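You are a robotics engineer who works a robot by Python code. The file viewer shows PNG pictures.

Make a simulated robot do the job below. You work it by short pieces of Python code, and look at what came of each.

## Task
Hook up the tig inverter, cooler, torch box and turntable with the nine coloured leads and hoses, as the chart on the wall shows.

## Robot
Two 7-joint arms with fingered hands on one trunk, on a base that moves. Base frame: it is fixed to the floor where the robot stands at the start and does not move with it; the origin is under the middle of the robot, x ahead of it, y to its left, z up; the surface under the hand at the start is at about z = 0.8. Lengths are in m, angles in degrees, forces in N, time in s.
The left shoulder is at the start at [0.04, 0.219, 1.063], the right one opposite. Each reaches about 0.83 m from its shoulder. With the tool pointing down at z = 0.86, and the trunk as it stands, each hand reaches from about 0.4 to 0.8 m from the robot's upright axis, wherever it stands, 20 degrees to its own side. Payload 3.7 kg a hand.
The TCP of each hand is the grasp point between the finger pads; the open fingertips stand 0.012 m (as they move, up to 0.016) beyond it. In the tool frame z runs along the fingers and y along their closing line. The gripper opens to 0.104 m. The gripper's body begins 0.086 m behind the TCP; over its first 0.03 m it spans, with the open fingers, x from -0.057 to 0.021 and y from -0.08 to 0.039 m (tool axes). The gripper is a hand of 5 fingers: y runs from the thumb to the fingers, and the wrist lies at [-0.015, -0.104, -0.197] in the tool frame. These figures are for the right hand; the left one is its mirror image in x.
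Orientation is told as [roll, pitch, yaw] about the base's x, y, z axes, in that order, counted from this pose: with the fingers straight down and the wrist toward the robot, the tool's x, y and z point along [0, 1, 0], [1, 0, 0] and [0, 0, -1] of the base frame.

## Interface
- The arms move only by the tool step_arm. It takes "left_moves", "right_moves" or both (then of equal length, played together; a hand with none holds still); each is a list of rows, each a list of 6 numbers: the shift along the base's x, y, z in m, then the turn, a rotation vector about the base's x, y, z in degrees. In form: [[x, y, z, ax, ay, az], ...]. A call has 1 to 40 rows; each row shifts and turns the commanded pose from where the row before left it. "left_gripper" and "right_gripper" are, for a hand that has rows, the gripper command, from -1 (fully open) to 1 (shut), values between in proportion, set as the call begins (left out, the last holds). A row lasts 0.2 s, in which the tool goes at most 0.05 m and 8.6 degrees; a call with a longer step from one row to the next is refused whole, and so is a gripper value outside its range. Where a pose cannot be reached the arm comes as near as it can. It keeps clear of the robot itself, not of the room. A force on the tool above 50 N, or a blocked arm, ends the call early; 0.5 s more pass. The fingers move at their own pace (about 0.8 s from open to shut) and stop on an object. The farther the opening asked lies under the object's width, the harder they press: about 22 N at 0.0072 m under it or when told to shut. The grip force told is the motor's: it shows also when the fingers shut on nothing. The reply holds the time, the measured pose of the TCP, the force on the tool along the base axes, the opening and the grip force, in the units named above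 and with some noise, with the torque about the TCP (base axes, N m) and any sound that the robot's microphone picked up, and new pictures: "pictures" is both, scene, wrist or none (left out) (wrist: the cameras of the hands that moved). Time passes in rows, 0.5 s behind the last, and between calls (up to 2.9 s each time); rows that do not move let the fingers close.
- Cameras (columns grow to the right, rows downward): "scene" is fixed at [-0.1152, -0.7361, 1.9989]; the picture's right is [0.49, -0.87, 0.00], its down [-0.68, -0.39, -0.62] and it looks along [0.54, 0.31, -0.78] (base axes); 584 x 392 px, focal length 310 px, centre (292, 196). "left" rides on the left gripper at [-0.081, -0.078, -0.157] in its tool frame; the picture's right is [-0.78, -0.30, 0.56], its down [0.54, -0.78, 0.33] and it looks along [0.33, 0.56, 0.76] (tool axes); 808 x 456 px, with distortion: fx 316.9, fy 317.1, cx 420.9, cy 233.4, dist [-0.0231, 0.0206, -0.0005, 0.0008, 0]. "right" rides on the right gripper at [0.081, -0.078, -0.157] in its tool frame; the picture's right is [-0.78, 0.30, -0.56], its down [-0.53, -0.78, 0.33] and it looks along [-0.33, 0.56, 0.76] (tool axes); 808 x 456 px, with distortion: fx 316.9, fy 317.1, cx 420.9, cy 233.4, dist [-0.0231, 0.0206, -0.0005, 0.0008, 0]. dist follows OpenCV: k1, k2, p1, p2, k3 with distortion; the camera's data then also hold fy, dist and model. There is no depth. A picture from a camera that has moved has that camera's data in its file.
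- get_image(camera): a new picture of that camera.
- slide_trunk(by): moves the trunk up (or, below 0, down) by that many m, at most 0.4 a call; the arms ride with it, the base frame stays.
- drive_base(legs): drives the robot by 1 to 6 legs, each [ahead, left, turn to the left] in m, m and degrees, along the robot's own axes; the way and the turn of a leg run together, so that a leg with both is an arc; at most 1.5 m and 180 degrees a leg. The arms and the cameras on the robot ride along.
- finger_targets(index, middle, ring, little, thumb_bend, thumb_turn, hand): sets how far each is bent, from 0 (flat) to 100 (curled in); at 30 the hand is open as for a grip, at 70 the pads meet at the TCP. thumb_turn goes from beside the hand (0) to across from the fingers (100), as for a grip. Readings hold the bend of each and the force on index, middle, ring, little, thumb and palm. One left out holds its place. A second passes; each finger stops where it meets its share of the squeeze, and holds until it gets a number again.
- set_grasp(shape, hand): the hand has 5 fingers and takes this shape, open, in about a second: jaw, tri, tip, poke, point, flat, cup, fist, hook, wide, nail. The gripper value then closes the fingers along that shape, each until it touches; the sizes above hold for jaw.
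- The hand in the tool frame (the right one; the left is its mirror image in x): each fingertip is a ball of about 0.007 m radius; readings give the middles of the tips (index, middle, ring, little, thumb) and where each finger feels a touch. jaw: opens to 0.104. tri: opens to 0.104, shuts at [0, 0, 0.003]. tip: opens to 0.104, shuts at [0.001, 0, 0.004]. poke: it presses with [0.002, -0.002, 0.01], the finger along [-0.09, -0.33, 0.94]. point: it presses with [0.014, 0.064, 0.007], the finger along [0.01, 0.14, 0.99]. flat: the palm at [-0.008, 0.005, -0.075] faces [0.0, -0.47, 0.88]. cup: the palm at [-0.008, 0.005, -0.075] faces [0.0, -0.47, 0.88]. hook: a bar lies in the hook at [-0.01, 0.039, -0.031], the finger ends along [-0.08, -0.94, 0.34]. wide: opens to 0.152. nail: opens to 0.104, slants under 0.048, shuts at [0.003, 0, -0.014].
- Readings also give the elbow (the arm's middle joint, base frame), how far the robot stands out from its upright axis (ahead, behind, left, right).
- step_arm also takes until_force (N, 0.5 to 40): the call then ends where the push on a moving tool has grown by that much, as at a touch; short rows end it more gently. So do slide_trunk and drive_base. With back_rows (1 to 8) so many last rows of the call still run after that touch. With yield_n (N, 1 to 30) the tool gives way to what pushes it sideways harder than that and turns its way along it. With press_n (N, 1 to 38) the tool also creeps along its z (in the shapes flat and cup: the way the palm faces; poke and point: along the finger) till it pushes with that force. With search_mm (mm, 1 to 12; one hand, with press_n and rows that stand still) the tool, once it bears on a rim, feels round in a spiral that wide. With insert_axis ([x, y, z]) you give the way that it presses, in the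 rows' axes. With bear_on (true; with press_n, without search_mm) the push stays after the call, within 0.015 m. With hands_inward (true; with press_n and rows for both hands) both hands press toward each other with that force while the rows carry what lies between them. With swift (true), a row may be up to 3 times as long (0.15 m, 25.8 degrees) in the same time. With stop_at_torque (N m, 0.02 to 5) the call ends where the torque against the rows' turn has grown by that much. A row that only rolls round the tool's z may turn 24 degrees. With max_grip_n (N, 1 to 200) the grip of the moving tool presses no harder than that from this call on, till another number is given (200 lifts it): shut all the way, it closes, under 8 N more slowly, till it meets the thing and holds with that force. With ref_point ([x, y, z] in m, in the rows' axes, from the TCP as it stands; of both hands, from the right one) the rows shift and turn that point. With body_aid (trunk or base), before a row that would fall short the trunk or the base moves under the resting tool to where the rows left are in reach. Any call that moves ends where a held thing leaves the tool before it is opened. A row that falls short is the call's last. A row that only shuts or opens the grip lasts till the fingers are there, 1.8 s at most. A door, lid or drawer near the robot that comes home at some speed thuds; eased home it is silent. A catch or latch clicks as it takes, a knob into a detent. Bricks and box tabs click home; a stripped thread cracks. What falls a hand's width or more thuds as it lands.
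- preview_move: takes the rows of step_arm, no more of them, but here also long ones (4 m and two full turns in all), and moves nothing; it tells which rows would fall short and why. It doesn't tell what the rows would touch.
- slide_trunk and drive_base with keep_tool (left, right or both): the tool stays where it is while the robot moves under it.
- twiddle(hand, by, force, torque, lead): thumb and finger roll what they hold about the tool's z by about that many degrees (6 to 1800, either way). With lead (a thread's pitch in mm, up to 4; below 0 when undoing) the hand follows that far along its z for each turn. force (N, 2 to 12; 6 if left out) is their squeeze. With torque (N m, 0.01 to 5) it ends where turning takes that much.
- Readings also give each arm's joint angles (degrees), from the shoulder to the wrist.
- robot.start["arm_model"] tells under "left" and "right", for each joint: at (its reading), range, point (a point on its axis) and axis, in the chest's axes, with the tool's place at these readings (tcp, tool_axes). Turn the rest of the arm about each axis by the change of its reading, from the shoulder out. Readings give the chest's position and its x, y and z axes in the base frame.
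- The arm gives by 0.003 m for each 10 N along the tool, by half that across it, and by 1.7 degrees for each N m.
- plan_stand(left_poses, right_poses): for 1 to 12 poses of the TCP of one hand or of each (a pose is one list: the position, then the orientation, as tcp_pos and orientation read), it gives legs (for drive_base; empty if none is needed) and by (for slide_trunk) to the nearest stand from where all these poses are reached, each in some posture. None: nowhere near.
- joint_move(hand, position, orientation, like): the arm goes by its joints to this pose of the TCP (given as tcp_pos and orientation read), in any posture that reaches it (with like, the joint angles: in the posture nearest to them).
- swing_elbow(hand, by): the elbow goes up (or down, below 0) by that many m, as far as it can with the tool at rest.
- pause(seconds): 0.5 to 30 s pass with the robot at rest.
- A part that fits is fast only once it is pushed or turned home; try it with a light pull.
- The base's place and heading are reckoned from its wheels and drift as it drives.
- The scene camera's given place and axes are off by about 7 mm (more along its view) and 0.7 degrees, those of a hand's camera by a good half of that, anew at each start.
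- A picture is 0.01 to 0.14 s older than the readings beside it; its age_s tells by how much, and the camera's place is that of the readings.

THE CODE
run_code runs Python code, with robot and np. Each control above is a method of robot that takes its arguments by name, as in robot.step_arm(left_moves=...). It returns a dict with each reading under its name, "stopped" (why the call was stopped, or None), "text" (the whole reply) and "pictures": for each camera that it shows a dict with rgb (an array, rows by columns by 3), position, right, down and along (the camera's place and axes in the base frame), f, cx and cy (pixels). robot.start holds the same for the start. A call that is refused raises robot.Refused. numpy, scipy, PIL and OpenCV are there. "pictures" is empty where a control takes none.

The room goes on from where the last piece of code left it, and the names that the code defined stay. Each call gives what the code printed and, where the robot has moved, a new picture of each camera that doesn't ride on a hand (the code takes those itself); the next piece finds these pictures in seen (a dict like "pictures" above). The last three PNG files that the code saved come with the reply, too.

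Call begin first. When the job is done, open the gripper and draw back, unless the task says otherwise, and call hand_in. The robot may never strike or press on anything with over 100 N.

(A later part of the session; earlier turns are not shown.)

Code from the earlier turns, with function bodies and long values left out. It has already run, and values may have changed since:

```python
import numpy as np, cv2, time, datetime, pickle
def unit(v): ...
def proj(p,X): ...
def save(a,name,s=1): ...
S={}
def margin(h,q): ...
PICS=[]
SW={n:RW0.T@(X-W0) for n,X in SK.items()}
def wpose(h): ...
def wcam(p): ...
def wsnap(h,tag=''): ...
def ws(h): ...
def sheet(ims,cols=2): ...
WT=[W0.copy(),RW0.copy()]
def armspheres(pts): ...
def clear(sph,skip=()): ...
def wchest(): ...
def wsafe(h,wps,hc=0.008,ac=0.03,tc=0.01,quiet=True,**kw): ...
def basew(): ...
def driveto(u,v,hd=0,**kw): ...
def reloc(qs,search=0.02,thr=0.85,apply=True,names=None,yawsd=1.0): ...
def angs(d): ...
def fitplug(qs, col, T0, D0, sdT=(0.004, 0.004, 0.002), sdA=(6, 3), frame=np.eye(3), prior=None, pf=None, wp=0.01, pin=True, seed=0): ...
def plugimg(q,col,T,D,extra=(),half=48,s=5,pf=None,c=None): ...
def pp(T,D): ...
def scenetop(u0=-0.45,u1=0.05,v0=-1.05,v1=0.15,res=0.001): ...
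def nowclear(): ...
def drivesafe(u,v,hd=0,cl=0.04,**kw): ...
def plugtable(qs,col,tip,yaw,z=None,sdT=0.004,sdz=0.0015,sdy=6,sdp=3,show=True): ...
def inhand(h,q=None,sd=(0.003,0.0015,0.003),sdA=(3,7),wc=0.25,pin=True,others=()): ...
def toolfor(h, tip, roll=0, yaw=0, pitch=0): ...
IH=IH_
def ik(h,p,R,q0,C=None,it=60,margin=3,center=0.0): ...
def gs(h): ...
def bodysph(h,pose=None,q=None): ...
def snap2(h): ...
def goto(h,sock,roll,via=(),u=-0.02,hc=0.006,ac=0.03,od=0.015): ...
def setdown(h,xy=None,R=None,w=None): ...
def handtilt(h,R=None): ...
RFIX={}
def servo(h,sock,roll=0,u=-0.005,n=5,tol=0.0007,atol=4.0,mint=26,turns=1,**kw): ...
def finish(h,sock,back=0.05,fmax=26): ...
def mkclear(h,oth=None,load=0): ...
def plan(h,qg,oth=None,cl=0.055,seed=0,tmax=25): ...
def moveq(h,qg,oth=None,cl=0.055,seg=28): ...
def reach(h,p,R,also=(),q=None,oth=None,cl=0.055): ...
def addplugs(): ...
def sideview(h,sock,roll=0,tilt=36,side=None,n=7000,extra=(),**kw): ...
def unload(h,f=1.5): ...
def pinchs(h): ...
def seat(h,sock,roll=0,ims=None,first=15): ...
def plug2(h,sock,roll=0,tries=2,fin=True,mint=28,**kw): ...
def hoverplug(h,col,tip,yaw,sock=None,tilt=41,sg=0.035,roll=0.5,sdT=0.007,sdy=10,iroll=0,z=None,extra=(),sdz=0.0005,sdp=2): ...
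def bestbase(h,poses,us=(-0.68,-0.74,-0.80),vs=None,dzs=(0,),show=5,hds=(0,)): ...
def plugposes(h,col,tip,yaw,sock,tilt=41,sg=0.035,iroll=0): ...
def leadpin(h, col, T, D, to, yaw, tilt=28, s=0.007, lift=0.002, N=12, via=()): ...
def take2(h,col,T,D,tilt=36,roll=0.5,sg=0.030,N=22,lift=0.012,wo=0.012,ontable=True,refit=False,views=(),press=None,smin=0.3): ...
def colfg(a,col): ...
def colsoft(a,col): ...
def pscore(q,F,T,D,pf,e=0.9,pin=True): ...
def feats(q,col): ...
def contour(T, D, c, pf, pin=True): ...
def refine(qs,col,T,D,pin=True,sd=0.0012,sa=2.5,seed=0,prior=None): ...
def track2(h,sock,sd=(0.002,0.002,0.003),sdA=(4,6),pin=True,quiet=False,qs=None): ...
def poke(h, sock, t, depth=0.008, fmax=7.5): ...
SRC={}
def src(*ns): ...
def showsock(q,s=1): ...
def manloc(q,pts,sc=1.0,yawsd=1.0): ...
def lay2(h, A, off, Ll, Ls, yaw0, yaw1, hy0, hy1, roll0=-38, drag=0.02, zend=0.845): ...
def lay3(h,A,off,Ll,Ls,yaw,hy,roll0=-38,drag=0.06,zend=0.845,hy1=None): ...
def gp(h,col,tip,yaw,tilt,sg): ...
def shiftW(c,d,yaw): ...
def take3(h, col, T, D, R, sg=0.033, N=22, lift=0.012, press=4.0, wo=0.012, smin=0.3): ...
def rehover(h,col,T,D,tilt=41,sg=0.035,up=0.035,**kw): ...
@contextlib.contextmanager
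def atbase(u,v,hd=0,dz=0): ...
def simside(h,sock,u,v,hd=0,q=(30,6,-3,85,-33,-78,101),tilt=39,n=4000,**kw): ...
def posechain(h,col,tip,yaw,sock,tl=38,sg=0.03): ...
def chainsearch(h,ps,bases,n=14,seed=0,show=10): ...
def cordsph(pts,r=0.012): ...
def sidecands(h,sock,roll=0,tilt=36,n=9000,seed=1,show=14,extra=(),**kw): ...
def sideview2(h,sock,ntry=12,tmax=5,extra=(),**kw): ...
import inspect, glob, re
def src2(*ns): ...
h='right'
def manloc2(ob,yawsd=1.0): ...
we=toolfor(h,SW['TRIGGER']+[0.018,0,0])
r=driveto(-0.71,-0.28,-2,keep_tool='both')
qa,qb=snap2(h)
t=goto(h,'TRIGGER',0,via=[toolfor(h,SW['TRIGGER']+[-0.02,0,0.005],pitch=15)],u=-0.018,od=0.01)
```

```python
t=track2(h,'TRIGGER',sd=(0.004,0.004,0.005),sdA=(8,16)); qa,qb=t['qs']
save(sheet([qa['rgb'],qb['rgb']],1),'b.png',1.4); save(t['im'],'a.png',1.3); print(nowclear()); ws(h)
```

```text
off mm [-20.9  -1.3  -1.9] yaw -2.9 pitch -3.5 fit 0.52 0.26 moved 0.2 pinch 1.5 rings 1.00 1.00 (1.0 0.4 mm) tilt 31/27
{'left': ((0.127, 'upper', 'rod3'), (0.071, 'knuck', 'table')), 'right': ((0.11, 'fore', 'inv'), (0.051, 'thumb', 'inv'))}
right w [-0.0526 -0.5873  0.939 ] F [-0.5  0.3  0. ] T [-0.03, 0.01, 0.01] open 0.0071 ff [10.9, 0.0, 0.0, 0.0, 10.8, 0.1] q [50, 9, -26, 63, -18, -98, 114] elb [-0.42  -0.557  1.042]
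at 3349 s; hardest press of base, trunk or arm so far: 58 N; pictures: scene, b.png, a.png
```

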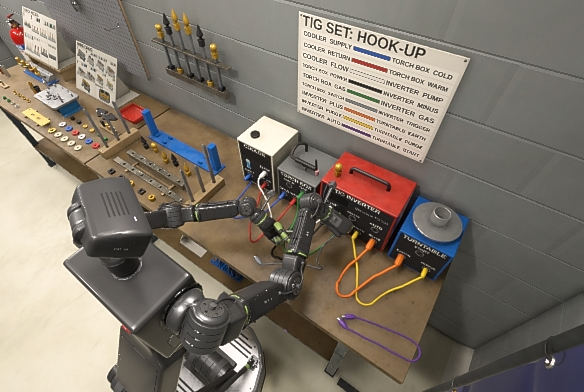

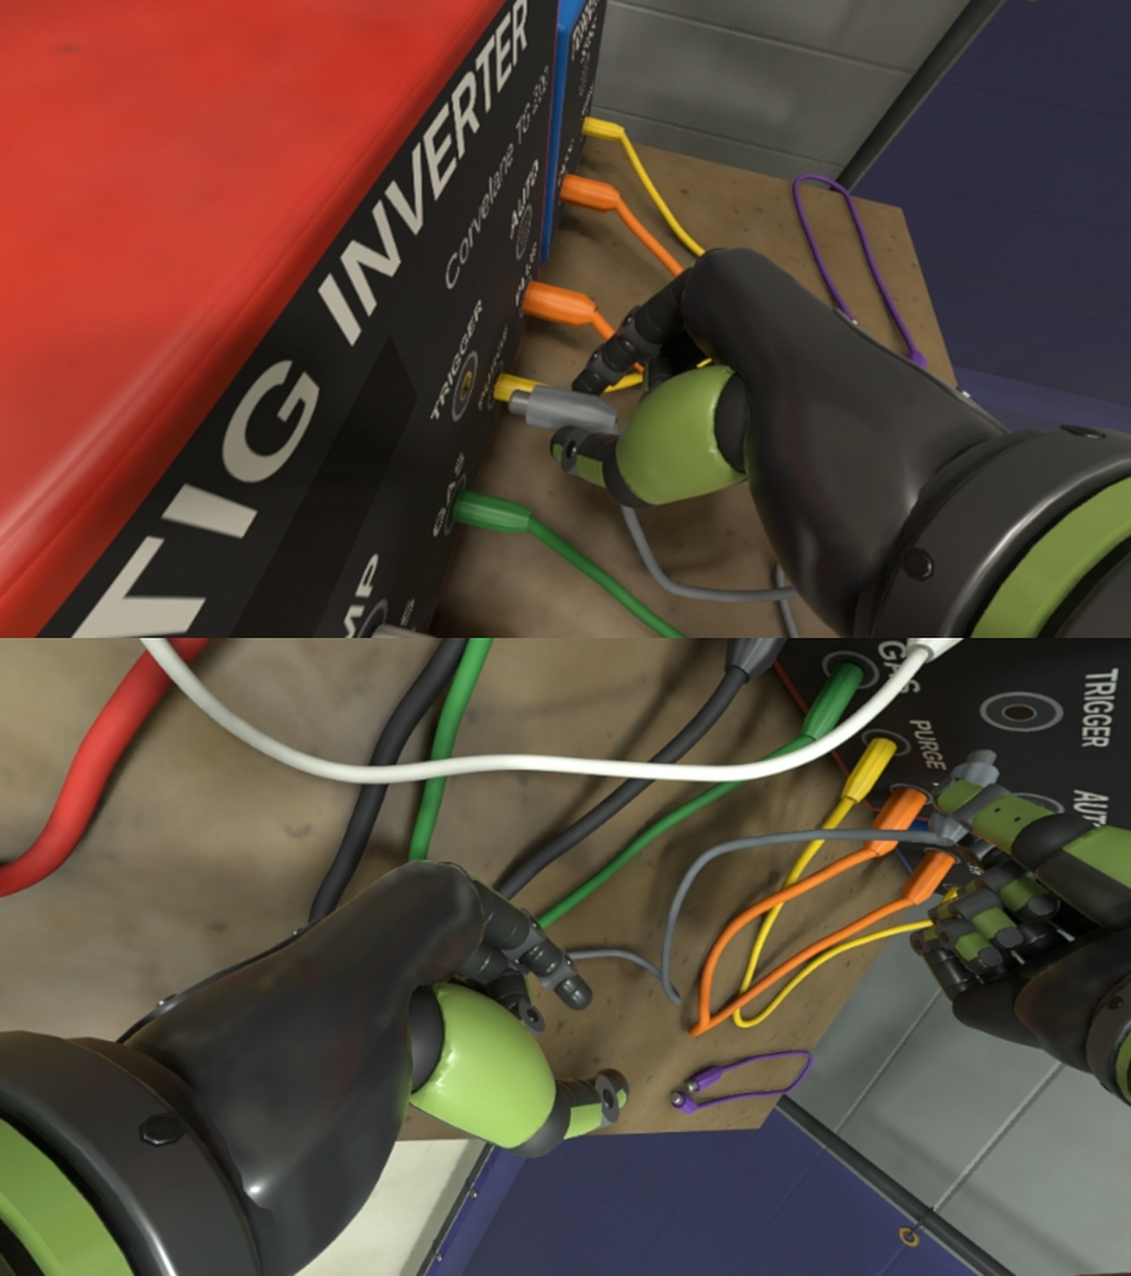

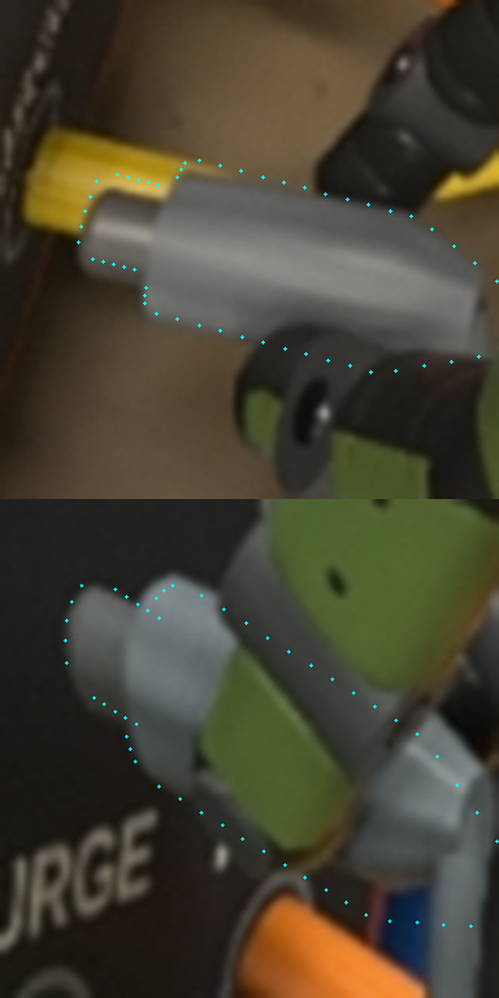

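```python
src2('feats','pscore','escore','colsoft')
import re
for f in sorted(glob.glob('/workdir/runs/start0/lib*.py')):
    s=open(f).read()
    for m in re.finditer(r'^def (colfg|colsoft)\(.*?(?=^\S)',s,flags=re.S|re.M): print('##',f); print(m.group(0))
for q in t['qs']:
    T,D=t['T'],t['D']
    for s_ in (0.004,0.014,0.02,0.044):
        uv=proj(q,T-D*s_); i,j=int(uv[1]),int(uv[0]); print(q['hand'],s_,q['rgb'][i-3:i+4:3,j].tolist())
```

```text
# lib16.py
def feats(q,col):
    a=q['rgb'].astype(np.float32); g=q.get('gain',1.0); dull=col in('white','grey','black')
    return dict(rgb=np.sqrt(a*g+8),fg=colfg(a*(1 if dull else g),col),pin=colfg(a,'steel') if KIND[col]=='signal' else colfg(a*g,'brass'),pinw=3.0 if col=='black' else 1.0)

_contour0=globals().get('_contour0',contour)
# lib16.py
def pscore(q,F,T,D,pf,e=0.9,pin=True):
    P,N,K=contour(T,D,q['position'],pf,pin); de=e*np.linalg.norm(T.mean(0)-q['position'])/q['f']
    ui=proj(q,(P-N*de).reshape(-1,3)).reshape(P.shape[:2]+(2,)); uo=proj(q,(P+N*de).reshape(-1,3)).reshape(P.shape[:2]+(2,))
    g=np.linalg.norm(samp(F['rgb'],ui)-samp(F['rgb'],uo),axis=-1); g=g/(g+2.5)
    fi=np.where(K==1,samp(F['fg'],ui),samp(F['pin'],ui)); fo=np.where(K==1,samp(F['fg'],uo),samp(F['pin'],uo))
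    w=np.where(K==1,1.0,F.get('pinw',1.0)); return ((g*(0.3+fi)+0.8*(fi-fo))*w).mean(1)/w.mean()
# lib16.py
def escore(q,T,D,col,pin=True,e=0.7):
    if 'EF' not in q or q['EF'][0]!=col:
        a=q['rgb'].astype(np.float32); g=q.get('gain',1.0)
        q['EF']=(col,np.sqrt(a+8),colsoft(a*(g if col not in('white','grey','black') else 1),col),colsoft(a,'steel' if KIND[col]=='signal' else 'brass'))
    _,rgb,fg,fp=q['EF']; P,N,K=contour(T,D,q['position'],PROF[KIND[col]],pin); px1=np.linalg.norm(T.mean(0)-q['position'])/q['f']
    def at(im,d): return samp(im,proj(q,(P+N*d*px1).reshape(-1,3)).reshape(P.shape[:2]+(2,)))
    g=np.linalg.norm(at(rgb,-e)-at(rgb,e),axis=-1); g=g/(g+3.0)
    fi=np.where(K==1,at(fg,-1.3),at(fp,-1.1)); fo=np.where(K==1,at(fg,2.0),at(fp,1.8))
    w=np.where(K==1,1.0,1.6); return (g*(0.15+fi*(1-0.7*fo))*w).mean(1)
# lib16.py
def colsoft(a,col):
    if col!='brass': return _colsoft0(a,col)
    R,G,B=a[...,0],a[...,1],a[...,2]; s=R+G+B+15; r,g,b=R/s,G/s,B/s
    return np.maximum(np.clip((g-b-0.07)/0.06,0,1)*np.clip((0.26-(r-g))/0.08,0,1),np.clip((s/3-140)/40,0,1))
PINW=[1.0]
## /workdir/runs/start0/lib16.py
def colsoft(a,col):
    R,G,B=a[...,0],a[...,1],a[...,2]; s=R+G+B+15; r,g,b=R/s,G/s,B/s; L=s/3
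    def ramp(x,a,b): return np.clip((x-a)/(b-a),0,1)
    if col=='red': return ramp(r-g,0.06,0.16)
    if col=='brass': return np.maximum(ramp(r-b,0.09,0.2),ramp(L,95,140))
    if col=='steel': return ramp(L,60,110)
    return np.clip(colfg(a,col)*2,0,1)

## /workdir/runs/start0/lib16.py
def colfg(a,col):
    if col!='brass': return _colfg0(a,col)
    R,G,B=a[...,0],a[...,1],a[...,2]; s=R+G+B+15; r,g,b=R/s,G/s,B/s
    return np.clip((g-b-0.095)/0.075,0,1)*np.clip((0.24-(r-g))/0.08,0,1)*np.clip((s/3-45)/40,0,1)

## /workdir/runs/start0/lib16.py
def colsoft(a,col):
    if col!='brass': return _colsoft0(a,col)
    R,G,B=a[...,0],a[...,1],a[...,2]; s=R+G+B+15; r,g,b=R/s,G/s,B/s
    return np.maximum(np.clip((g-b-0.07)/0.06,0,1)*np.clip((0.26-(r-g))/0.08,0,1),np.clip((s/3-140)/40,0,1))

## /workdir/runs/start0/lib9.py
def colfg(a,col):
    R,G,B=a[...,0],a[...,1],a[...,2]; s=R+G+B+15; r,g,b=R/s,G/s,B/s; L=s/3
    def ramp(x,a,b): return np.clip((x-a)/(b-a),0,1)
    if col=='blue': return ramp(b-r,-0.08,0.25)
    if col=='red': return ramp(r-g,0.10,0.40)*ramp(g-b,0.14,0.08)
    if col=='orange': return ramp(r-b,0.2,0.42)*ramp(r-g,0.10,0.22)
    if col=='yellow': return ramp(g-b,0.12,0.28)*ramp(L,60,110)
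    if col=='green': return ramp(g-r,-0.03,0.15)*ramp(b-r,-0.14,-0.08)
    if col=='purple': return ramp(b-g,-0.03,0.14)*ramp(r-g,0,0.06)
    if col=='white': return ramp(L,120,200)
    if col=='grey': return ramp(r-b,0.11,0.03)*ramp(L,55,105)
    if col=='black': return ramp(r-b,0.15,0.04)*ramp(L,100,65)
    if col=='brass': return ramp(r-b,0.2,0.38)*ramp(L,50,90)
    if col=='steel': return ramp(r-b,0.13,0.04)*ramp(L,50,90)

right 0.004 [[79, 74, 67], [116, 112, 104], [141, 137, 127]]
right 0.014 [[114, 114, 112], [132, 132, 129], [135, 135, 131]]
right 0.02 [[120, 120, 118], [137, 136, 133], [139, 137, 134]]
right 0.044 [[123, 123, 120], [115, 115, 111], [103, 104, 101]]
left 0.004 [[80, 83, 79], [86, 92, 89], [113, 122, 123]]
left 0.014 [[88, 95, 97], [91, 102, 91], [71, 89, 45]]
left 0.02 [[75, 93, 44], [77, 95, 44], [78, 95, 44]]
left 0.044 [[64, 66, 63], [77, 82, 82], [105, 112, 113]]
at 3349 s; hardest press of base, trunk or arm so far: 58 N; pictures: none, as the robot has not moved
```

```python
_colsoft1=globals().get('_colsoft1',colsoft); _colfg1=globals().get('_colfg1',colfg)
def _sat(a):
    return (a.max(-1)-a.min(-1))/(a.max(-1)+10)
def colsoft(a,col):
    if col=='steel': return np.clip((a.mean(-1)-50)/35,0,1)*np.clip((0.34-_sat(a))/0.14,0,1)
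    if col=='grey': return np.clip((a.mean(-1)-48)/30,0,1)*np.clip((0.26-_sat(a))/0.12,0,1)
    return _colsoft1(a,col)
def colfg(a,col):
    if col=='steel': return np.clip((a.mean(-1)-48)/35,0,1)*np.clip((0.32-_sat(a))/0.16,0,1)
    if col=='grey': return np.clip((a.mean(-1)-50)/35,0,1)*np.clip((0.26-_sat(a))/0.14,0,1)
    return _colfg1(a,col)
t=track2(h,'TRIGGER',sd=(0.003,0.003,0.004),sdA=(6,10)); qa,qb=t['qs']
ims=[t['im']]
Ta,Da,sa=fitplug([qa],'grey',t['T'],t['D'],sdT=(0.002,0.002,0.002),sdA=(4,5)); Tb,Db,sb=fitplug([qb],'grey',t['T'],t['D'],sdT=(0.002,0.002,0.002),sdA=(4,5))
print(pp(Ta,Da),sa,pp(Tb,Db),sb)
ims.append(np.vstack([plugimg(qa,'grey',Ta,Da,half=48,s=4),plugimg(qb,'grey',Tb,Db,half=48,s=4)]))
save(sheet(ims,2),'a.png',1.3)
```

```text
off mm [-21.7   1.2  -1.3] yaw 2.2 pitch -1.2 fit 0.61 0.29 moved 2.8 pinch 0.9 rings 1.00 1.00 (0.9 0.4 mm) tilt 28/27
tip [-0.0214 -0.5875  0.9294] yaw -1.8 pitch -6.7 0.7745701297581215 tip [-0.0204 -0.5886  0.9325] yaw -1.4 pitch -8.5 0.9230845103460347
at 3350 s; hardest press of base, trunk or arm so far: 58 N; pictures: scene, a.png
```

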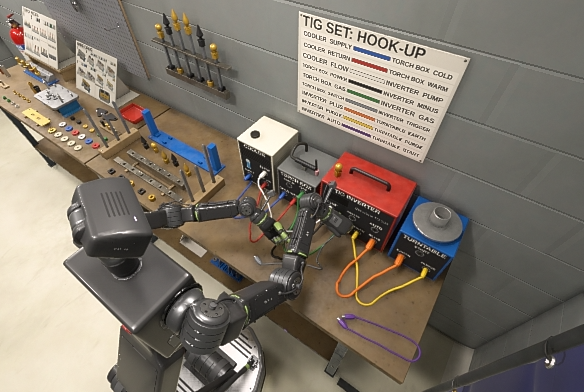

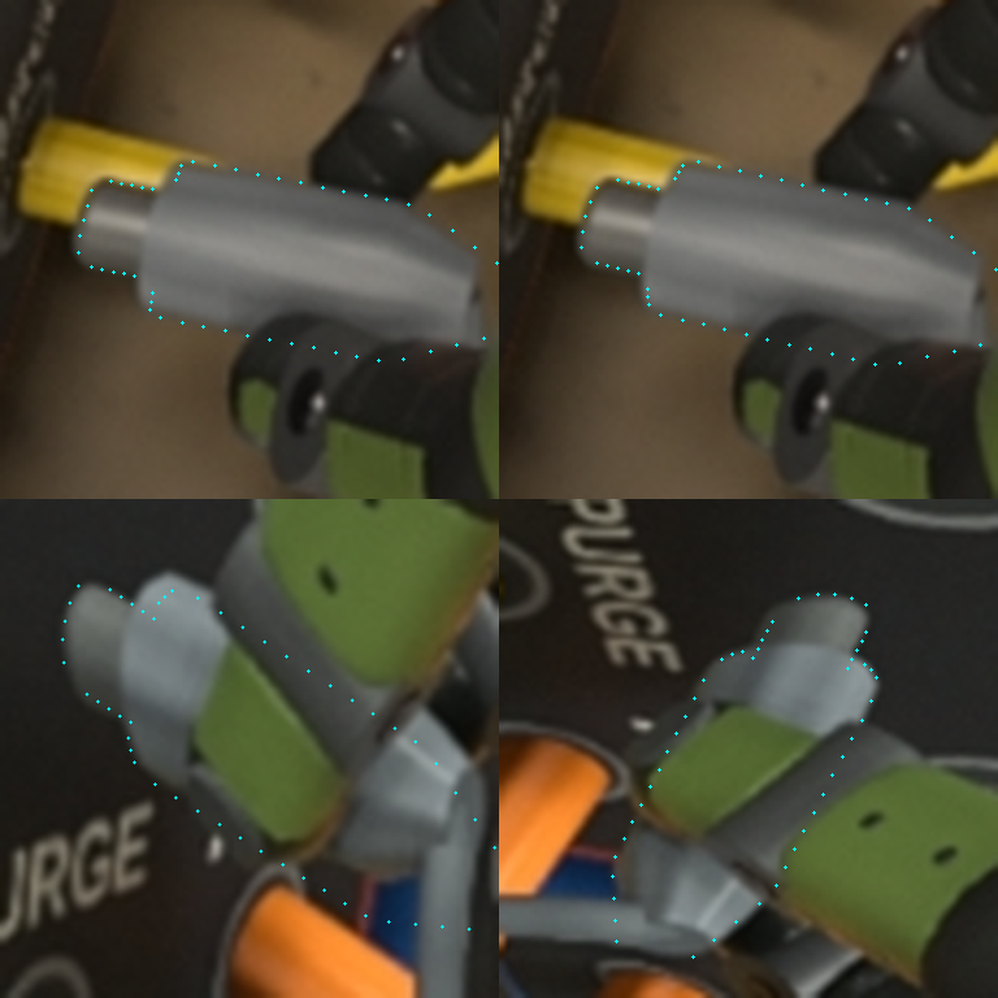

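```python
T,D,s=fitplug([qa,qb],'grey',(Ta+Tb)/2,unit(Da+Db),sdT=(0.002,0.002,0.002),sdA=(4,5),wp=0.003)
T2,D2,s2=refine([qa,qb],'grey',T,D)
p,R=qa['wtcp']; tp=qa['tips']; M=p+R@((tp[0]+tp[4])/2)
print(pp(T,D),s,pp(T2,D2),s2); print('M',M,'axis-M mm',((T2-D2*((T2-M)@D2)-M)*1e3).round(1),'s',(T2-M)@D2, 'cam shift',(qa['position']-wcam(PICS[qa['id']])['position'])*1e3,(qb['position']-wcam(PICS[qb['id']])['position'])*1e3)
save(sheet([plugimg(qa,'grey',T2,D2,half=48,s=5),plugimg(qb,'grey',T2,D2,half=48,s=5)],2),'a.png',1.2)
```

```text
tip [-0.022  -0.5859  0.9334] yaw -3.4 pitch -9.4 0.7848666385441045 tip [-0.022  -0.5856  0.9334] yaw -2.8 pitch -9.7 0.3766120183697775
M [-0.0504 -0.5866  0.9352] axis-M mm [0.6 2.3 3. ] s 0.028215419078192545 cam shift [-0.8783  0.1695 -0.2838] [ 0.234   0.2458 -0.2634]
at 3350 s; hardest press of base, trunk or arm so far: 58 N; pictures: a.png
```

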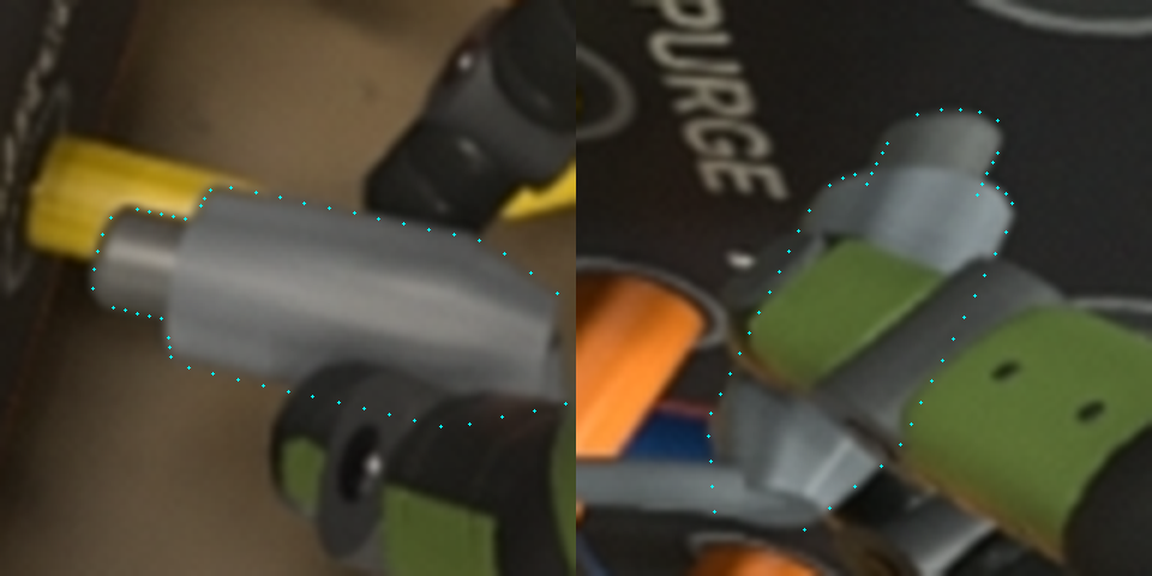

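```python
PSD=[0.005]
s_=SRC['track2'][1].replace("axis=1)/0.0015)**2,25)","axis=1)/PSD[0])**2,25)")
s_=s_.replace("M=p+(qa['position']-c0)+R@((tp[0]+tp[4])/2+[0,0.0003,0.0015])","M=p+(qa['position']-c0)+R@((tp[0]+tp[4])/2+MOFF)")
MOFF=np.array([0,0.0003,0.0015]); exec(s_); SRC['track2']=('live',s_)
IH[h]['T']=R.T@(T2-p); IH[h]['D']=R.T@D2
MOFF=R.T@((T2-D2*((T2-M)@D2)-M))*0.7; print(MOFF)
t=servo(h,'TRIGGER',0,u=-0.008,mint=30,turns=2,n=5,atol=3); save(t['im'],'a.png',1.3); gs(h)
```

```text
[ 0.0012 -0.0017 -0.0017]
  off mm [-22.    1.   -1.6] yaw -2.5 pitch -9.6 fit 0.76 0.37 moved 0.1 pinch 1.4 rings 1.00 1.00 (0.9 0.4 mm) tilt 37/27
  off mm [-9.  -0.2 -0.6] yaw 0.4 pitch 1.5 fit 0.87 0.46 moved 0.4 pinch 0.9 rings 1.00 0.92 (1.5 0.2 mm) tilt 35/37
  open 0.0071 motor 9.8 ff [10.8, 0.1, 0.0, 0.0, 10.9, 0.0] tips [[1.6, 12.5, 5.0], [0.1, -14.4, 4.7]] touch [(0, [-0.9, -4.2, -0.5]), (4, [0.5, 4.0, -1.4])]
at 3352 s; hardest press of base, trunk or arm so far: 58 N; pictures: scene, a.png
```

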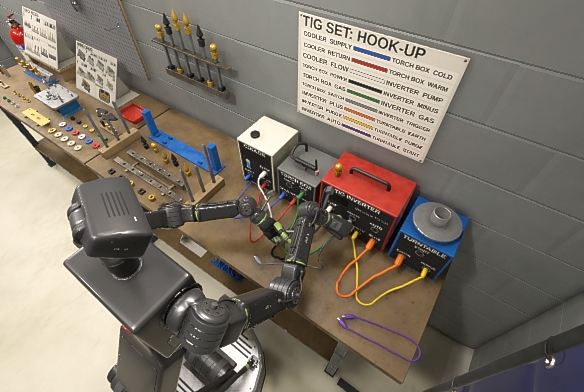

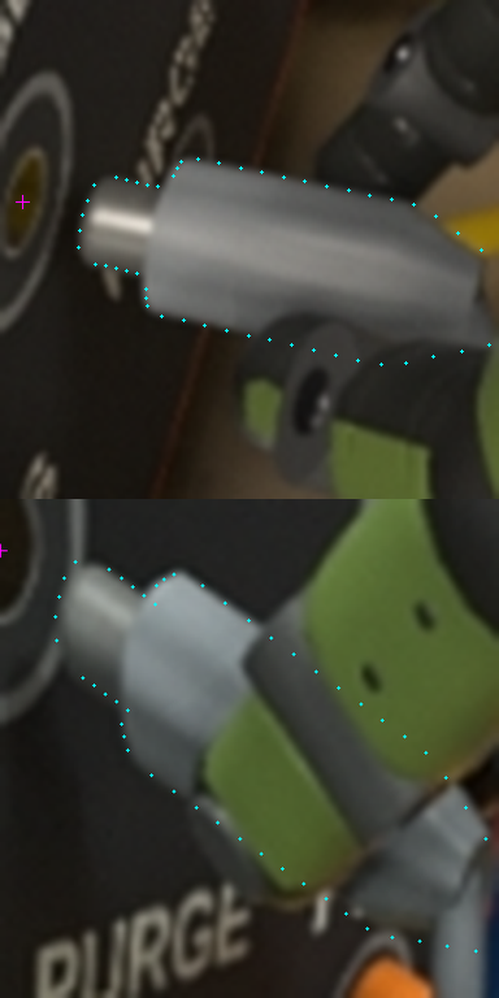

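```python
ok=plug2(h,'TRIGGER',0,mint=30,turns=1,n=6,atol=3); print(ok)
```

```text
off mm [-9.4 -1.  -0.9] yaw -1.2 pitch -0.3 fit 0.87 0.47 moved 1.0 pinch 1.0 rings 1.00 0.92 (1.6 0.4 mm) tilt 37/37
  off mm [-5.3 -0.1  0. ] yaw -0.9 pitch -0.8 fit 0.84 0.44 moved 1.3 pinch 1.2 rings 0.87 0.87 (0.6 0.2 mm) tilt 38/37
  off mm [ 4.9 -0.1  0.1] yaw 1.6 pitch -0.6 fit 0.71 0.33 moved 1.2 pinch 1.0 rings 0.78 0.76 (1.0 0.6 mm) tilt 37/37
   poke -1.0:0.2 0.5:-0.3 2.0:-1.9 3.5:-1.9 5.0:-3.0 6.5:-4.3 8.0:-5.7 9.5:-7.9 lever [-0.4 -0.4] lat [-0.3  0. ]
push 6.0:[-10, 1, 0] 8.7:[-7, 1, -1]heard: snap lat mm [0.4 0.2]
pull (u mm, N) [(7.6, -1.6), (7.3, 0.9), (6.3, 4.4)]
DONE 15 TRIGGER
True
at 3370 s; hardest press of base, trunk or arm so far: 58 N; pictures: scene, a.png
```

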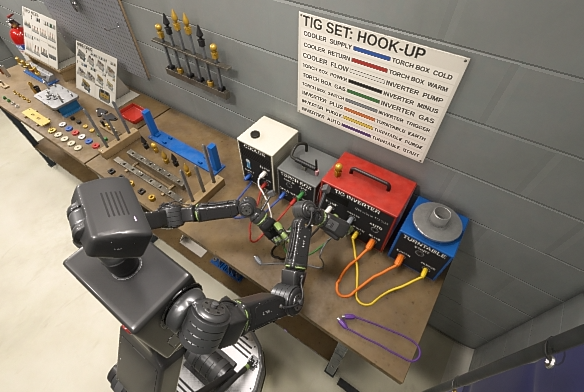

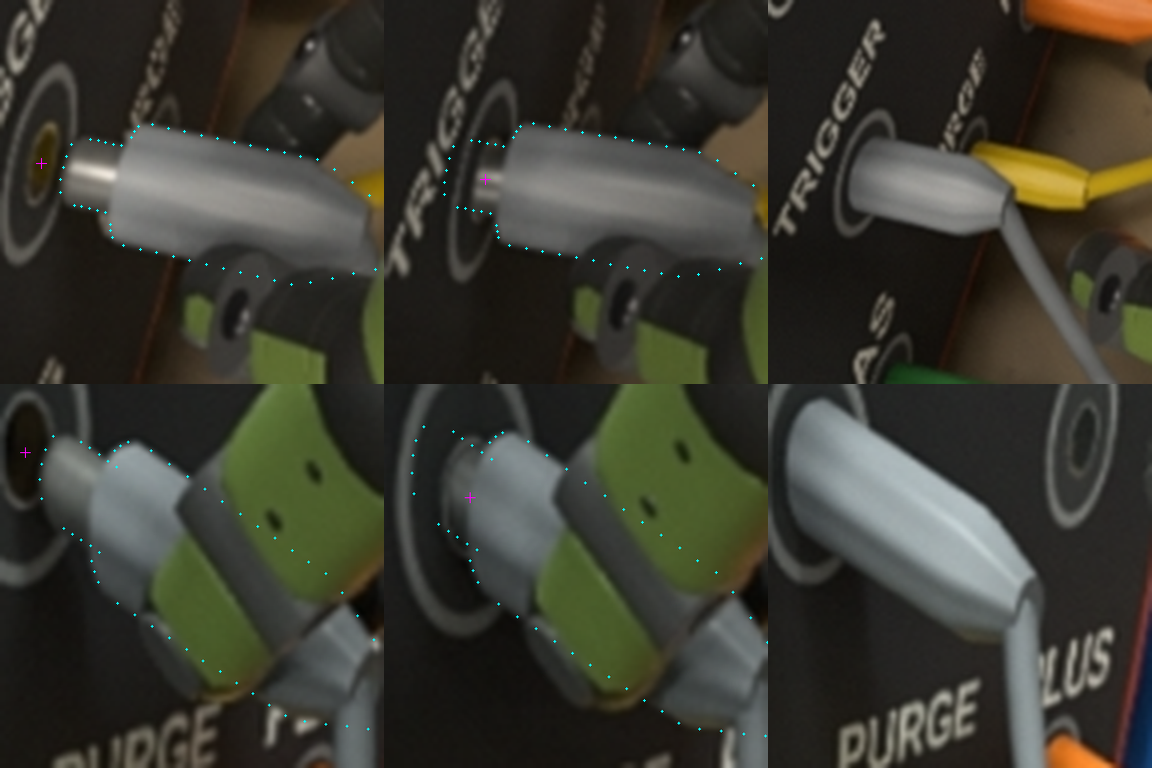

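```python
MOFF=np.array([0,0.0003,0.0005])
p,R=wpose('left'); wsafe('left',[(p+[-0.05,0.08,0.08],R),(p+[-0.10,0.18,0.15],R)],step=0.03,quiet=False)
p,R=wpose('right'); wsafe('right',[(p+[-0.06,-0.02,0.04],R),(p+[-0.14,-0.12,0.08],R)],step=0.03,quiet=False)
ql=wsnap('left'); save(ql['rgb'],'a.png',1.3)
save(scenetop(u0=-0.5,u1=0.05,v0=-0.9,v1=-0.1,res=0.0008),'b.png'); ws('left'); ws('right')
```

```text
check left hand (0.082, 'knuck', 'table') arm (0.095, 'fore', 'rod3') tip (0.12, 'tcp', 'table') ikerr 0.000 margin 19 q2max 46 [41, 47, -40, 124, 86, -67, 126]
check right hand (0.092, 'thumb', 'p_TRIGGER') arm (0.151, 'upper', 'table') tip (0.049, 'tcp', 'p_TRIGGER') ikerr 0.000 margin 1 q2max 34 [28, 34, -6, 118, -5, -114, 102]
left w [-0.3265 -0.2692  1.0652] F [-0.2  1.2 -0.2] T [0.02, 0.03, 0.0] open 0.0332 ff [0.0, 0.0, 0.0, 0.0, 0.1, 0.0] q [40, 46, -40, 124, 86, -67, 126] elb [-0.507  0.145  1.064]
right w [-0.2139 -0.7077  1.055 ] F [-1.1  0.2 -1.1] T [0.02, 0.02, 0.01] open 0.0333 ff [0.1, 0.1, 0.1, 0.0, 0.1, 0.0] q [28, 34, -7, 119, -5, -114, 102] elb [-0.532 -0.687  1.008]
at 3376 s; hardest press of base, trunk or arm so far: 58 N; pictures: scene, a.png, b.png
```

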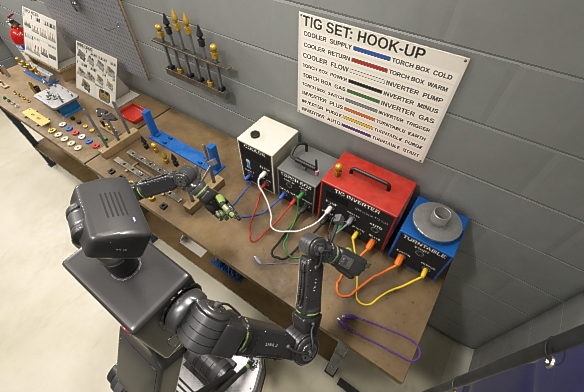

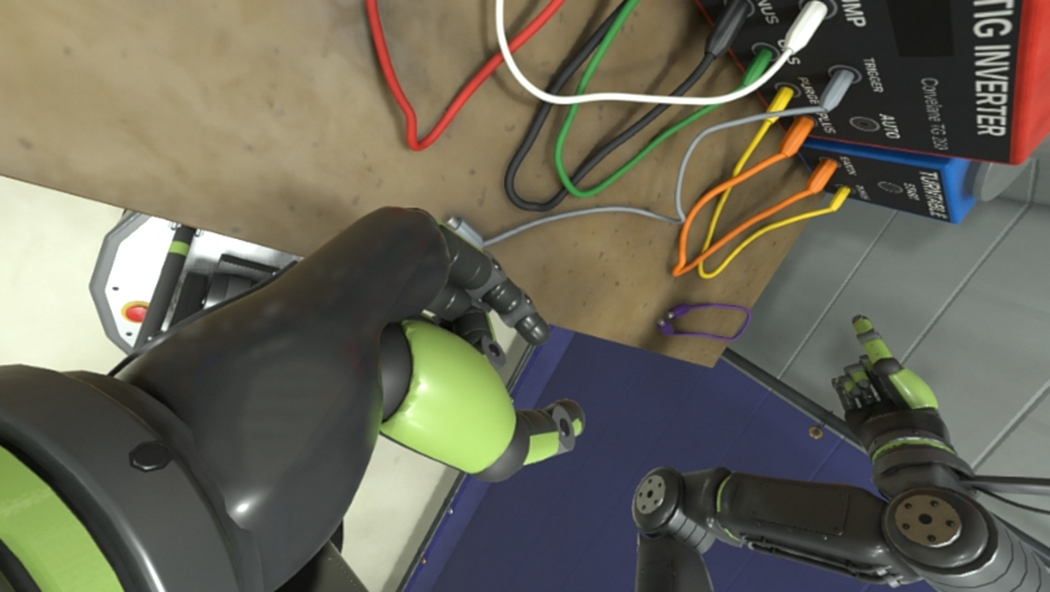

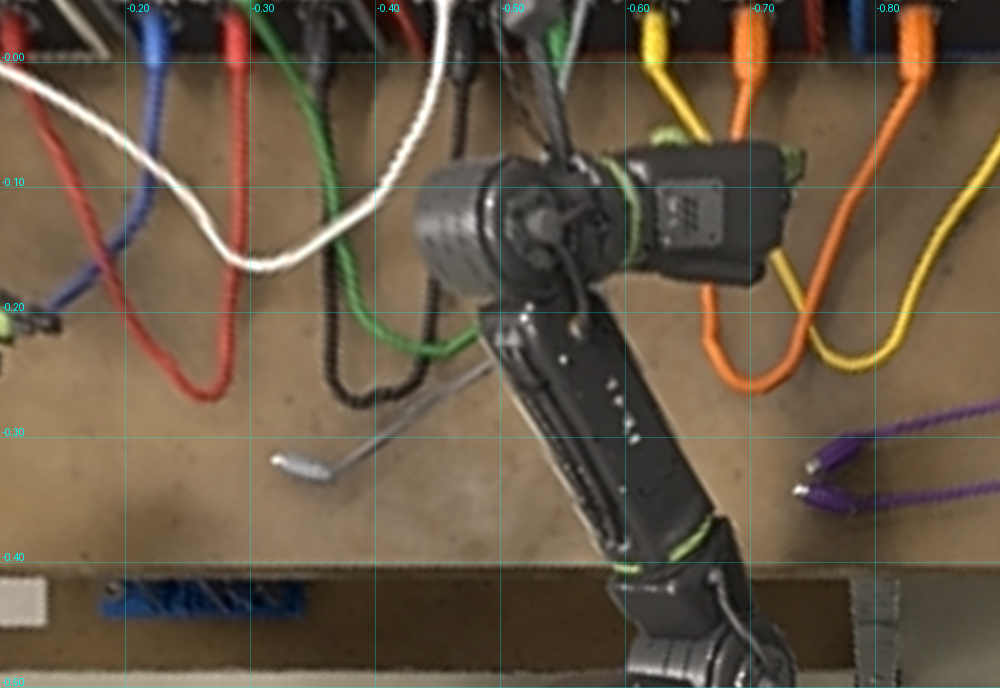

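```python
h='left'; tip=(-0.316,-0.317); yaw=73
pz=plugposes(h,'grey',tip,yaw,'SWITCH',sg=0.032)
out=bestbase(h,pz[:3],us=(-0.72,-0.78,-0.84),vs=[-0.5,-0.56,-0.62],hds=(0,-12,-24),show=8)
print()
out=bestbase(h,pz[2:],us=(-0.68,-0.72,-0.78),vs=[-0.44,-0.5,-0.56,-0.62],hds=(0,),show=5)
print()
out=bestbase('right',plugposes('right','grey',tip,yaw,'SWITCH',sg=0.032)[:2]+plugposes('right','grey',(-0.30,-0.33),10,'SWITCH',sg=0.032)[:2],us=(-0.72,-0.78,-0.84,-0.9),vs=[-0.4,-0.3,-0.2,-0.1,0.0],show=5)
```

```text
33.5 base -0.84 -0.62 dz 0.00 hd -24 margin 8 arm 0.098 trunk 0.029 [39, -15, 47, 77, -90, -107, 151]
   32.8 base -0.72 -0.50 dz 0.00 hd -24 margin 4 arm 0.104 trunk 0.160 [73, 37, -108, 95, 98, -110, -95]
   32.6 base -0.72 -0.56 dz 0.00 hd -24 margin 4 arm 0.104 trunk 0.173 [71, 47, -108, 102, 92, -111, -99]
   32.2 base -0.72 -0.56 dz 0.00 hd -12 margin 4 arm 0.104 trunk 0.145 [77, 30, -113, 91, 94, -111, -105]
   31.7 base -0.72 -0.50 dz 0.00 hd -12 margin 3 arm 0.104 trunk 0.126 [76, 20, -112, 83, 98, -112, -103]
   31.7 base -0.72 -0.62 dz 0.00 hd -12 margin 4 arm 0.105 trunk 0.160 [76, 40, -113, 96, 88, -111, -109]
   31.1 base -0.78 -0.50 dz 0.00 hd -24 margin 2 arm 0.104 trunk 0.157 [75, 35, -108, 82, 95, -113, -107]
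   31.1 base -0.72 -0.62 dz 0.00 hd 0 margin 3 arm 0.104 trunk 0.127 [79, 23, -116, 84, 88, -112, -117]

   27.2 base -0.72 -0.62 dz 0.00 hd 0 margin 10 arm 0.097 trunk -0.016 [26, -13, 0, 84, -66, -99, 127]
   22.2 base -0.68 -0.62 dz 0.00 hd 0 margin 10 arm 0.096 trunk -0.036 [19, -13, -1, 94, -68, -100, 124]
   21.7 base -0.72 -0.56 dz 0.00 hd 0 margin 6 arm 0.098 trunk -0.025 [27, -17, -5, 80, -68, -104, 133]
   17.0 base -0.72 -0.50 dz 0.00 hd 0 margin 2 arm 0.098 trunk -0.030 [29, -21, -10, 73, -69, -108, 139]
   16.5 base -0.68 -0.56 dz 0.00 hd 0 margin 6 arm 0.097 trunk -0.047 [19, -17, -7, 90, -71, -105, 129]

   55.4 base -0.90 0.00 dz 0.00 hd 0 margin 38 arm 0.120 trunk 0.038 [28, 54, -35, 75, 88, -32, 21]
   52.8 base -0.84 0.00 dz 0.00 hd 0 margin 34 arm 0.121 trunk 0.024 [18, 66, -37, 89, 89, -23, 28]
   45.1 base -0.90 -0.10 dz 0.00 hd 0 margin 26 arm 0.119 trunk -0.004 [27, 47, -35, 87, 58, -34, 49]
   40.0 base -0.78 0.00 dz 0.00 hd 0 margin 23 arm 0.121 trunk -0.015 [-5, 71, -20, 100, 85, -18, 32]
   39.8 base -0.84 -0.10 dz 0.00 hd 0 margin 24 arm 0.119 trunk -0.023 [14, 53, -30, 100, 51, -33, 58]
at 3376 s; hardest press of base, trunk or arm so far: 58 N; pictures: none, as the robot has not moved
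```

```python
drivesafe(-0.86,-0.28,0)
moveq('left',[13,35,-13,130,15,-35,55],bodysph('right'))
drivesafe(-0.88,-0.04,0)
h='right'
ex=[gp(h,'grey',(-0.30,-0.33),15,41,0.032)]
print(type(ex[0]),len(ex[0]))
```

```text
drive clearance (0.117, 'left fore', 'rod3')
base [-0.859 -0.277  0.055]
   way [[13, 35, -13, 130, 15, -35, 55]]
left w [-0.3474 -0.1302  1.1331] F [-1.1  0.4 -0.8] T [-0.01, 0.01, 0.0] open 0.0332 ff [0.0, 0.0, 0.0, 0.0, 0.0, 0.0] q [13, 37, -13, 130, 14, -35, 57] elb [-0.745  0.126  0.982]
drive clearance (0.091, 'left tcp', 'rod3')
base [-0.873 -0.044  0.055]
<class 'tuple'> 2
at 3387 s; hardest press of base, trunk or arm so far: 58 N; pictures: scene
```

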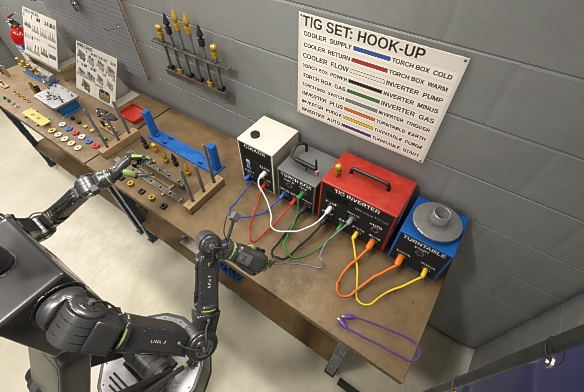

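```python
T,D,q=hoverplug(h,'grey',tip,yaw,None,sg=0.032,sdT=0.010,extra=ex)
T,D,im=rehover(h,'grey',T,D,41,0.032); q=wsnap(h); save(sheet([q['rgb'],im],2),'a.png')
```

```text
q [40, 65, -58, 90, 74, -23, 51] margin 40 arm 0.122 other 0.336 trunk 0.043
   way [[40, 65, -58, 90, 74, -23, 51]]
right w [-0.3249 -0.3488  0.9014] F [-0.3 -0.3 -0.5] T [0.0, -0.01, 0.0] open 0.0335 ff [0.0, 0.0, 0.0, 0.0, 0.1, 0.0] q [39, 64, -56, 90, 73, -24, 51] elb [-0.735 -0.541  1.12 ]
reloc: too few rings 0
grey tip [-0.3194 -0.3159  0.8083] yaw 73.8 pitch -1.5 score 1.00
grey tip [-0.3197 -0.3167  0.8088] yaw 74.2 pitch -0.9 score 1.13
at 3399 s; hardest press of base, trunk or arm so far: 58 N; pictures: scene, a.png
```

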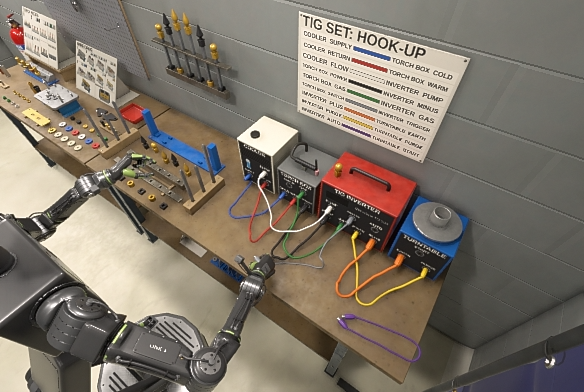

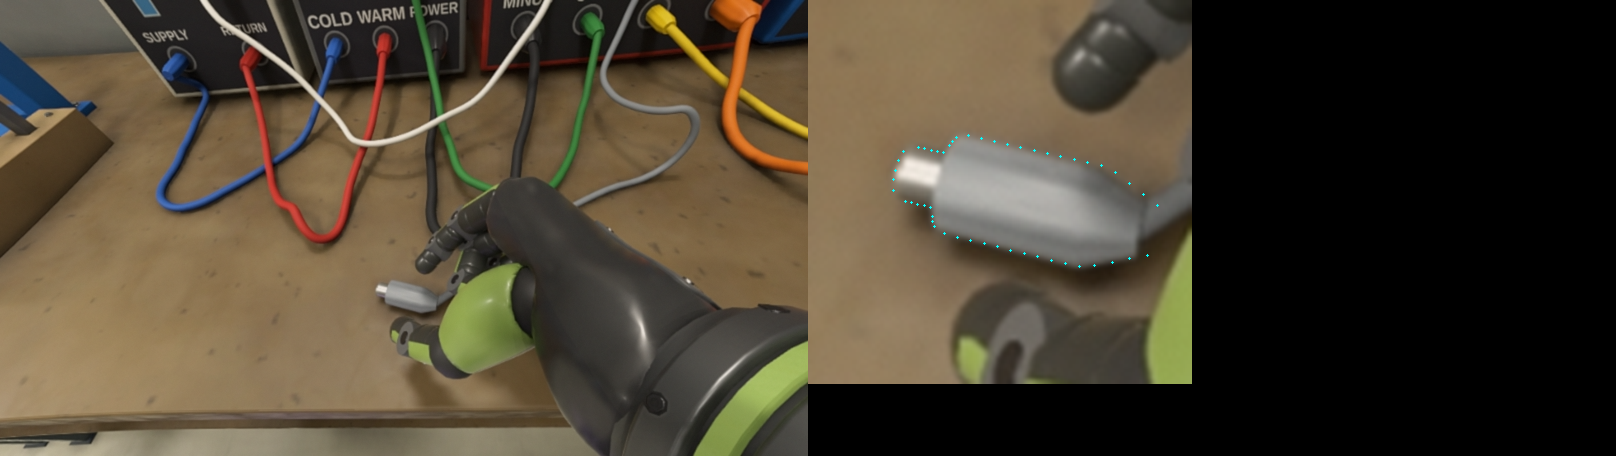

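```python
ok,ims=take2(h,'grey',T,D,tilt=41,sg=0.032,N=22,wo=0.011,press=2.5); print(ok)
if ok:
    wsafe(h,[toolfor(h,[-0.365,-0.305,0.825],yaw=70),toolfor(h,[-0.345,-0.315,0.825],yaw=35),toolfor(h,[-0.295,-0.315,0.825],yaw=18)],step=0.012,ang=5,tc=0.005,quiet=False)
    q,T,D=inhand(h); 
    T,D=setdown(h); print(pp(T,D))
    p,R=wpose(h); wsafe(h,[(p+[0,0,0.03],R)],step=0.015)
    q=wsnap(h); T,D=plugtable([q],'grey',T[:2],angs(D)[0],sdT=0.006,sdy=15)
    save(sheet([q['rgb'],plugimg(q,'grey',T,D,half=56,s=4)],2),'a.png')
```

```text
centring -1.0 mm, s off 0.7, fit 1.25
touch False tips low [0.7983 0.8316 0.7986]
   pressed 3.7 N [3.0, 0.1, 0.1, 0.1, 1.5, 0.0] [0.7985 0.7997]
  open 0.0176 motor 22.1 ff [19.9, 0.0, 0.0, 0.0, 20.8, 0.1] tips [[1.1, 13.3, 2.7], [1.0, -12.1, 2.2]] touch [(0, [0.0, -2.3, 0.5]), (4, [0.4, 4.3, 0.4])]
   gap 25.4 mm F [0.43, -0.48, 3.33]
  open 0.0169 motor 9.4 ff [7.2, 0.0, 0.1, 0.0, 7.3, 0.0] tips [[0.9, 15.3, 3.8], [0.0, -14.3, 1.7]] touch [(0, [-1.0, -5.0, -1.2]), (4, [1.2, 6.7, 1.6])]
inhand [ 0.0231 -0.      0.0265] tilt 49.2 skew 0.1 moved mm [-3.3  1.5  3.5] score 0.99 gaps [13.7 32.5 14.3] s [31.3 85.3 33.9] | world tip [-0.3202 -0.3168  0.8136] yaw 74.1 pitch -8.2
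True
check right hand (0.015, 'knuck', 'table') arm (0.134, 'fore', 'table') tip (0.011, 'tcp', 'table') ikerr 0.000 margin 18 q2max 63 [3, -5, 7, 96, -29, -44, 91]
inhand [ 0.0236 -0.0006  0.0269] tilt 46.3 skew -2.1 moved mm [ 0.5 -0.6  0.4] score 0.99 gaps [13.5 36.9 13.7] s [33.4 84.1 34.6] | world tip [-0.2949 -0.3125  0.8237] yaw 20.3 pitch 2.7
touch False tips low [0.7995 0.8339 0.7999]
tip [-0.2939 -0.313   0.8094] yaw 20.2 pitch 0.0
grey tip [-0.3052 -0.306   0.8091] yaw 43.0 pitch -0.3 score 0.51
at 3425 s; hardest press of base, trunk or arm so far: 58 N; pictures: scene, a.png
```

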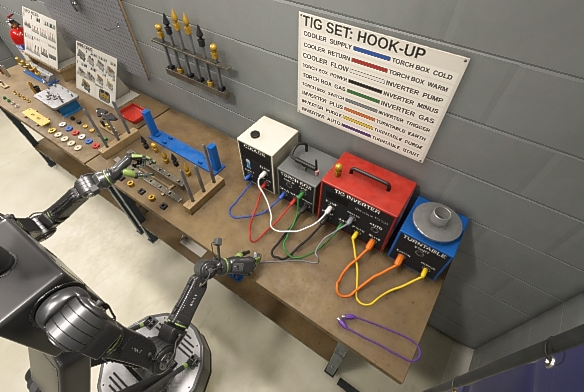

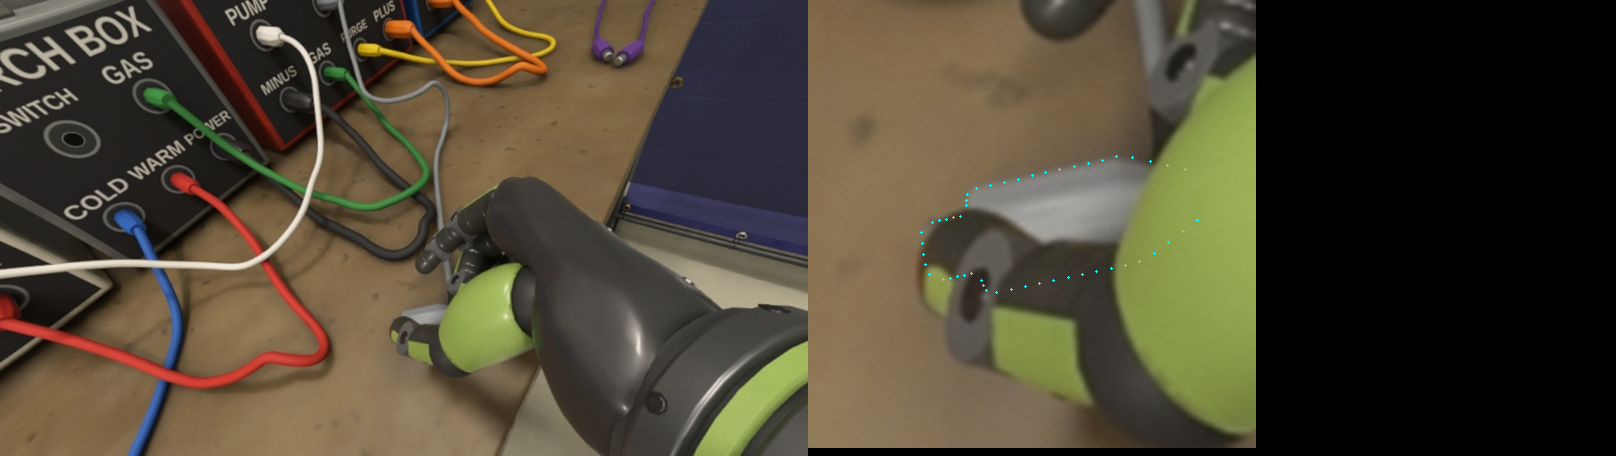

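```python
print(WT)
p,R=wpose(h); wsafe(h,[(p+[0,0.03,0.02],R)],step=0.015)
q=wsnap(h); T,D=plugtable([q],'grey',T[:2],angs(D)[0],sdT=0.006,sdy=15)
save(sheet([q['rgb'],plugimg(q,'grey',T,D,half=56,s=4)],2),'a.png')
tip=tuple(T[:2]); yaw=angs(D)[0]
pz=plugposes('left','grey',tip,yaw,'SWITCH',sg=0.032)
out=bestbase('left',pz[:2],us=(-0.72,-0.78,-0.84,-0.9),vs=[-0.56,-0.62],hds=(0,-12,-24),show=8)
```

```text
[array([0.6764, 0.0911, 0.0029]), array([[ 0.9999, -0.0112,  0.    ],
       [ 0.0112,  0.9999,  0.    ],
       [ 0.    ,  0.    ,  1.    ]])]
grey tip [-0.3038 -0.307   0.8081] yaw 42.9 pitch -1.5 score 0.73
   35.6 base -0.90 -0.62 dz 0.00 hd -24 margin 16 arm 0.096 trunk 0.009 [27, -7, 30, 85, -72, -95, 131]
   35.6 base -0.90 -0.62 dz 0.00 hd -12 margin 10 arm 0.104 trunk 0.140 [76, 34, -110, 72, 58, -105, -156]
   34.6 base -0.84 -0.62 dz 0.00 hd 0 margin 9 arm 0.104 trunk 0.116 [79, 21, -115, 75, 61, -106, -152]
   34.1 base -0.78 -0.62 dz 0.00 hd 0 margin 8 arm 0.105 trunk 0.126 [82, 25, -122, 91, 66, -107, -139]
   33.7 base -0.84 -0.56 dz 0.00 hd 0 margin 7 arm 0.104 trunk 0.096 [79, 12, -116, 70, 66, -108, -149]
   33.6 base -0.90 -0.56 dz 0.00 hd -12 margin 7 arm 0.104 trunk 0.125 [76, 25, -110, 67, 62, -108, -153]
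   33.5 base -0.84 -0.62 dz 0.00 hd -12 margin 8 arm 0.105 trunk 0.151 [79, 39, -116, 88, 63, -107, -144]
   33.2 base -0.84 -0.56 dz 0.00 hd -12 margin 7 arm 0.105 trunk 0.136 [80, 29, -118, 84, 69, -108, -140]
at 3426 s; hardest press of base, trunk or arm so far: 58 N; pictures: scene, a.png
```

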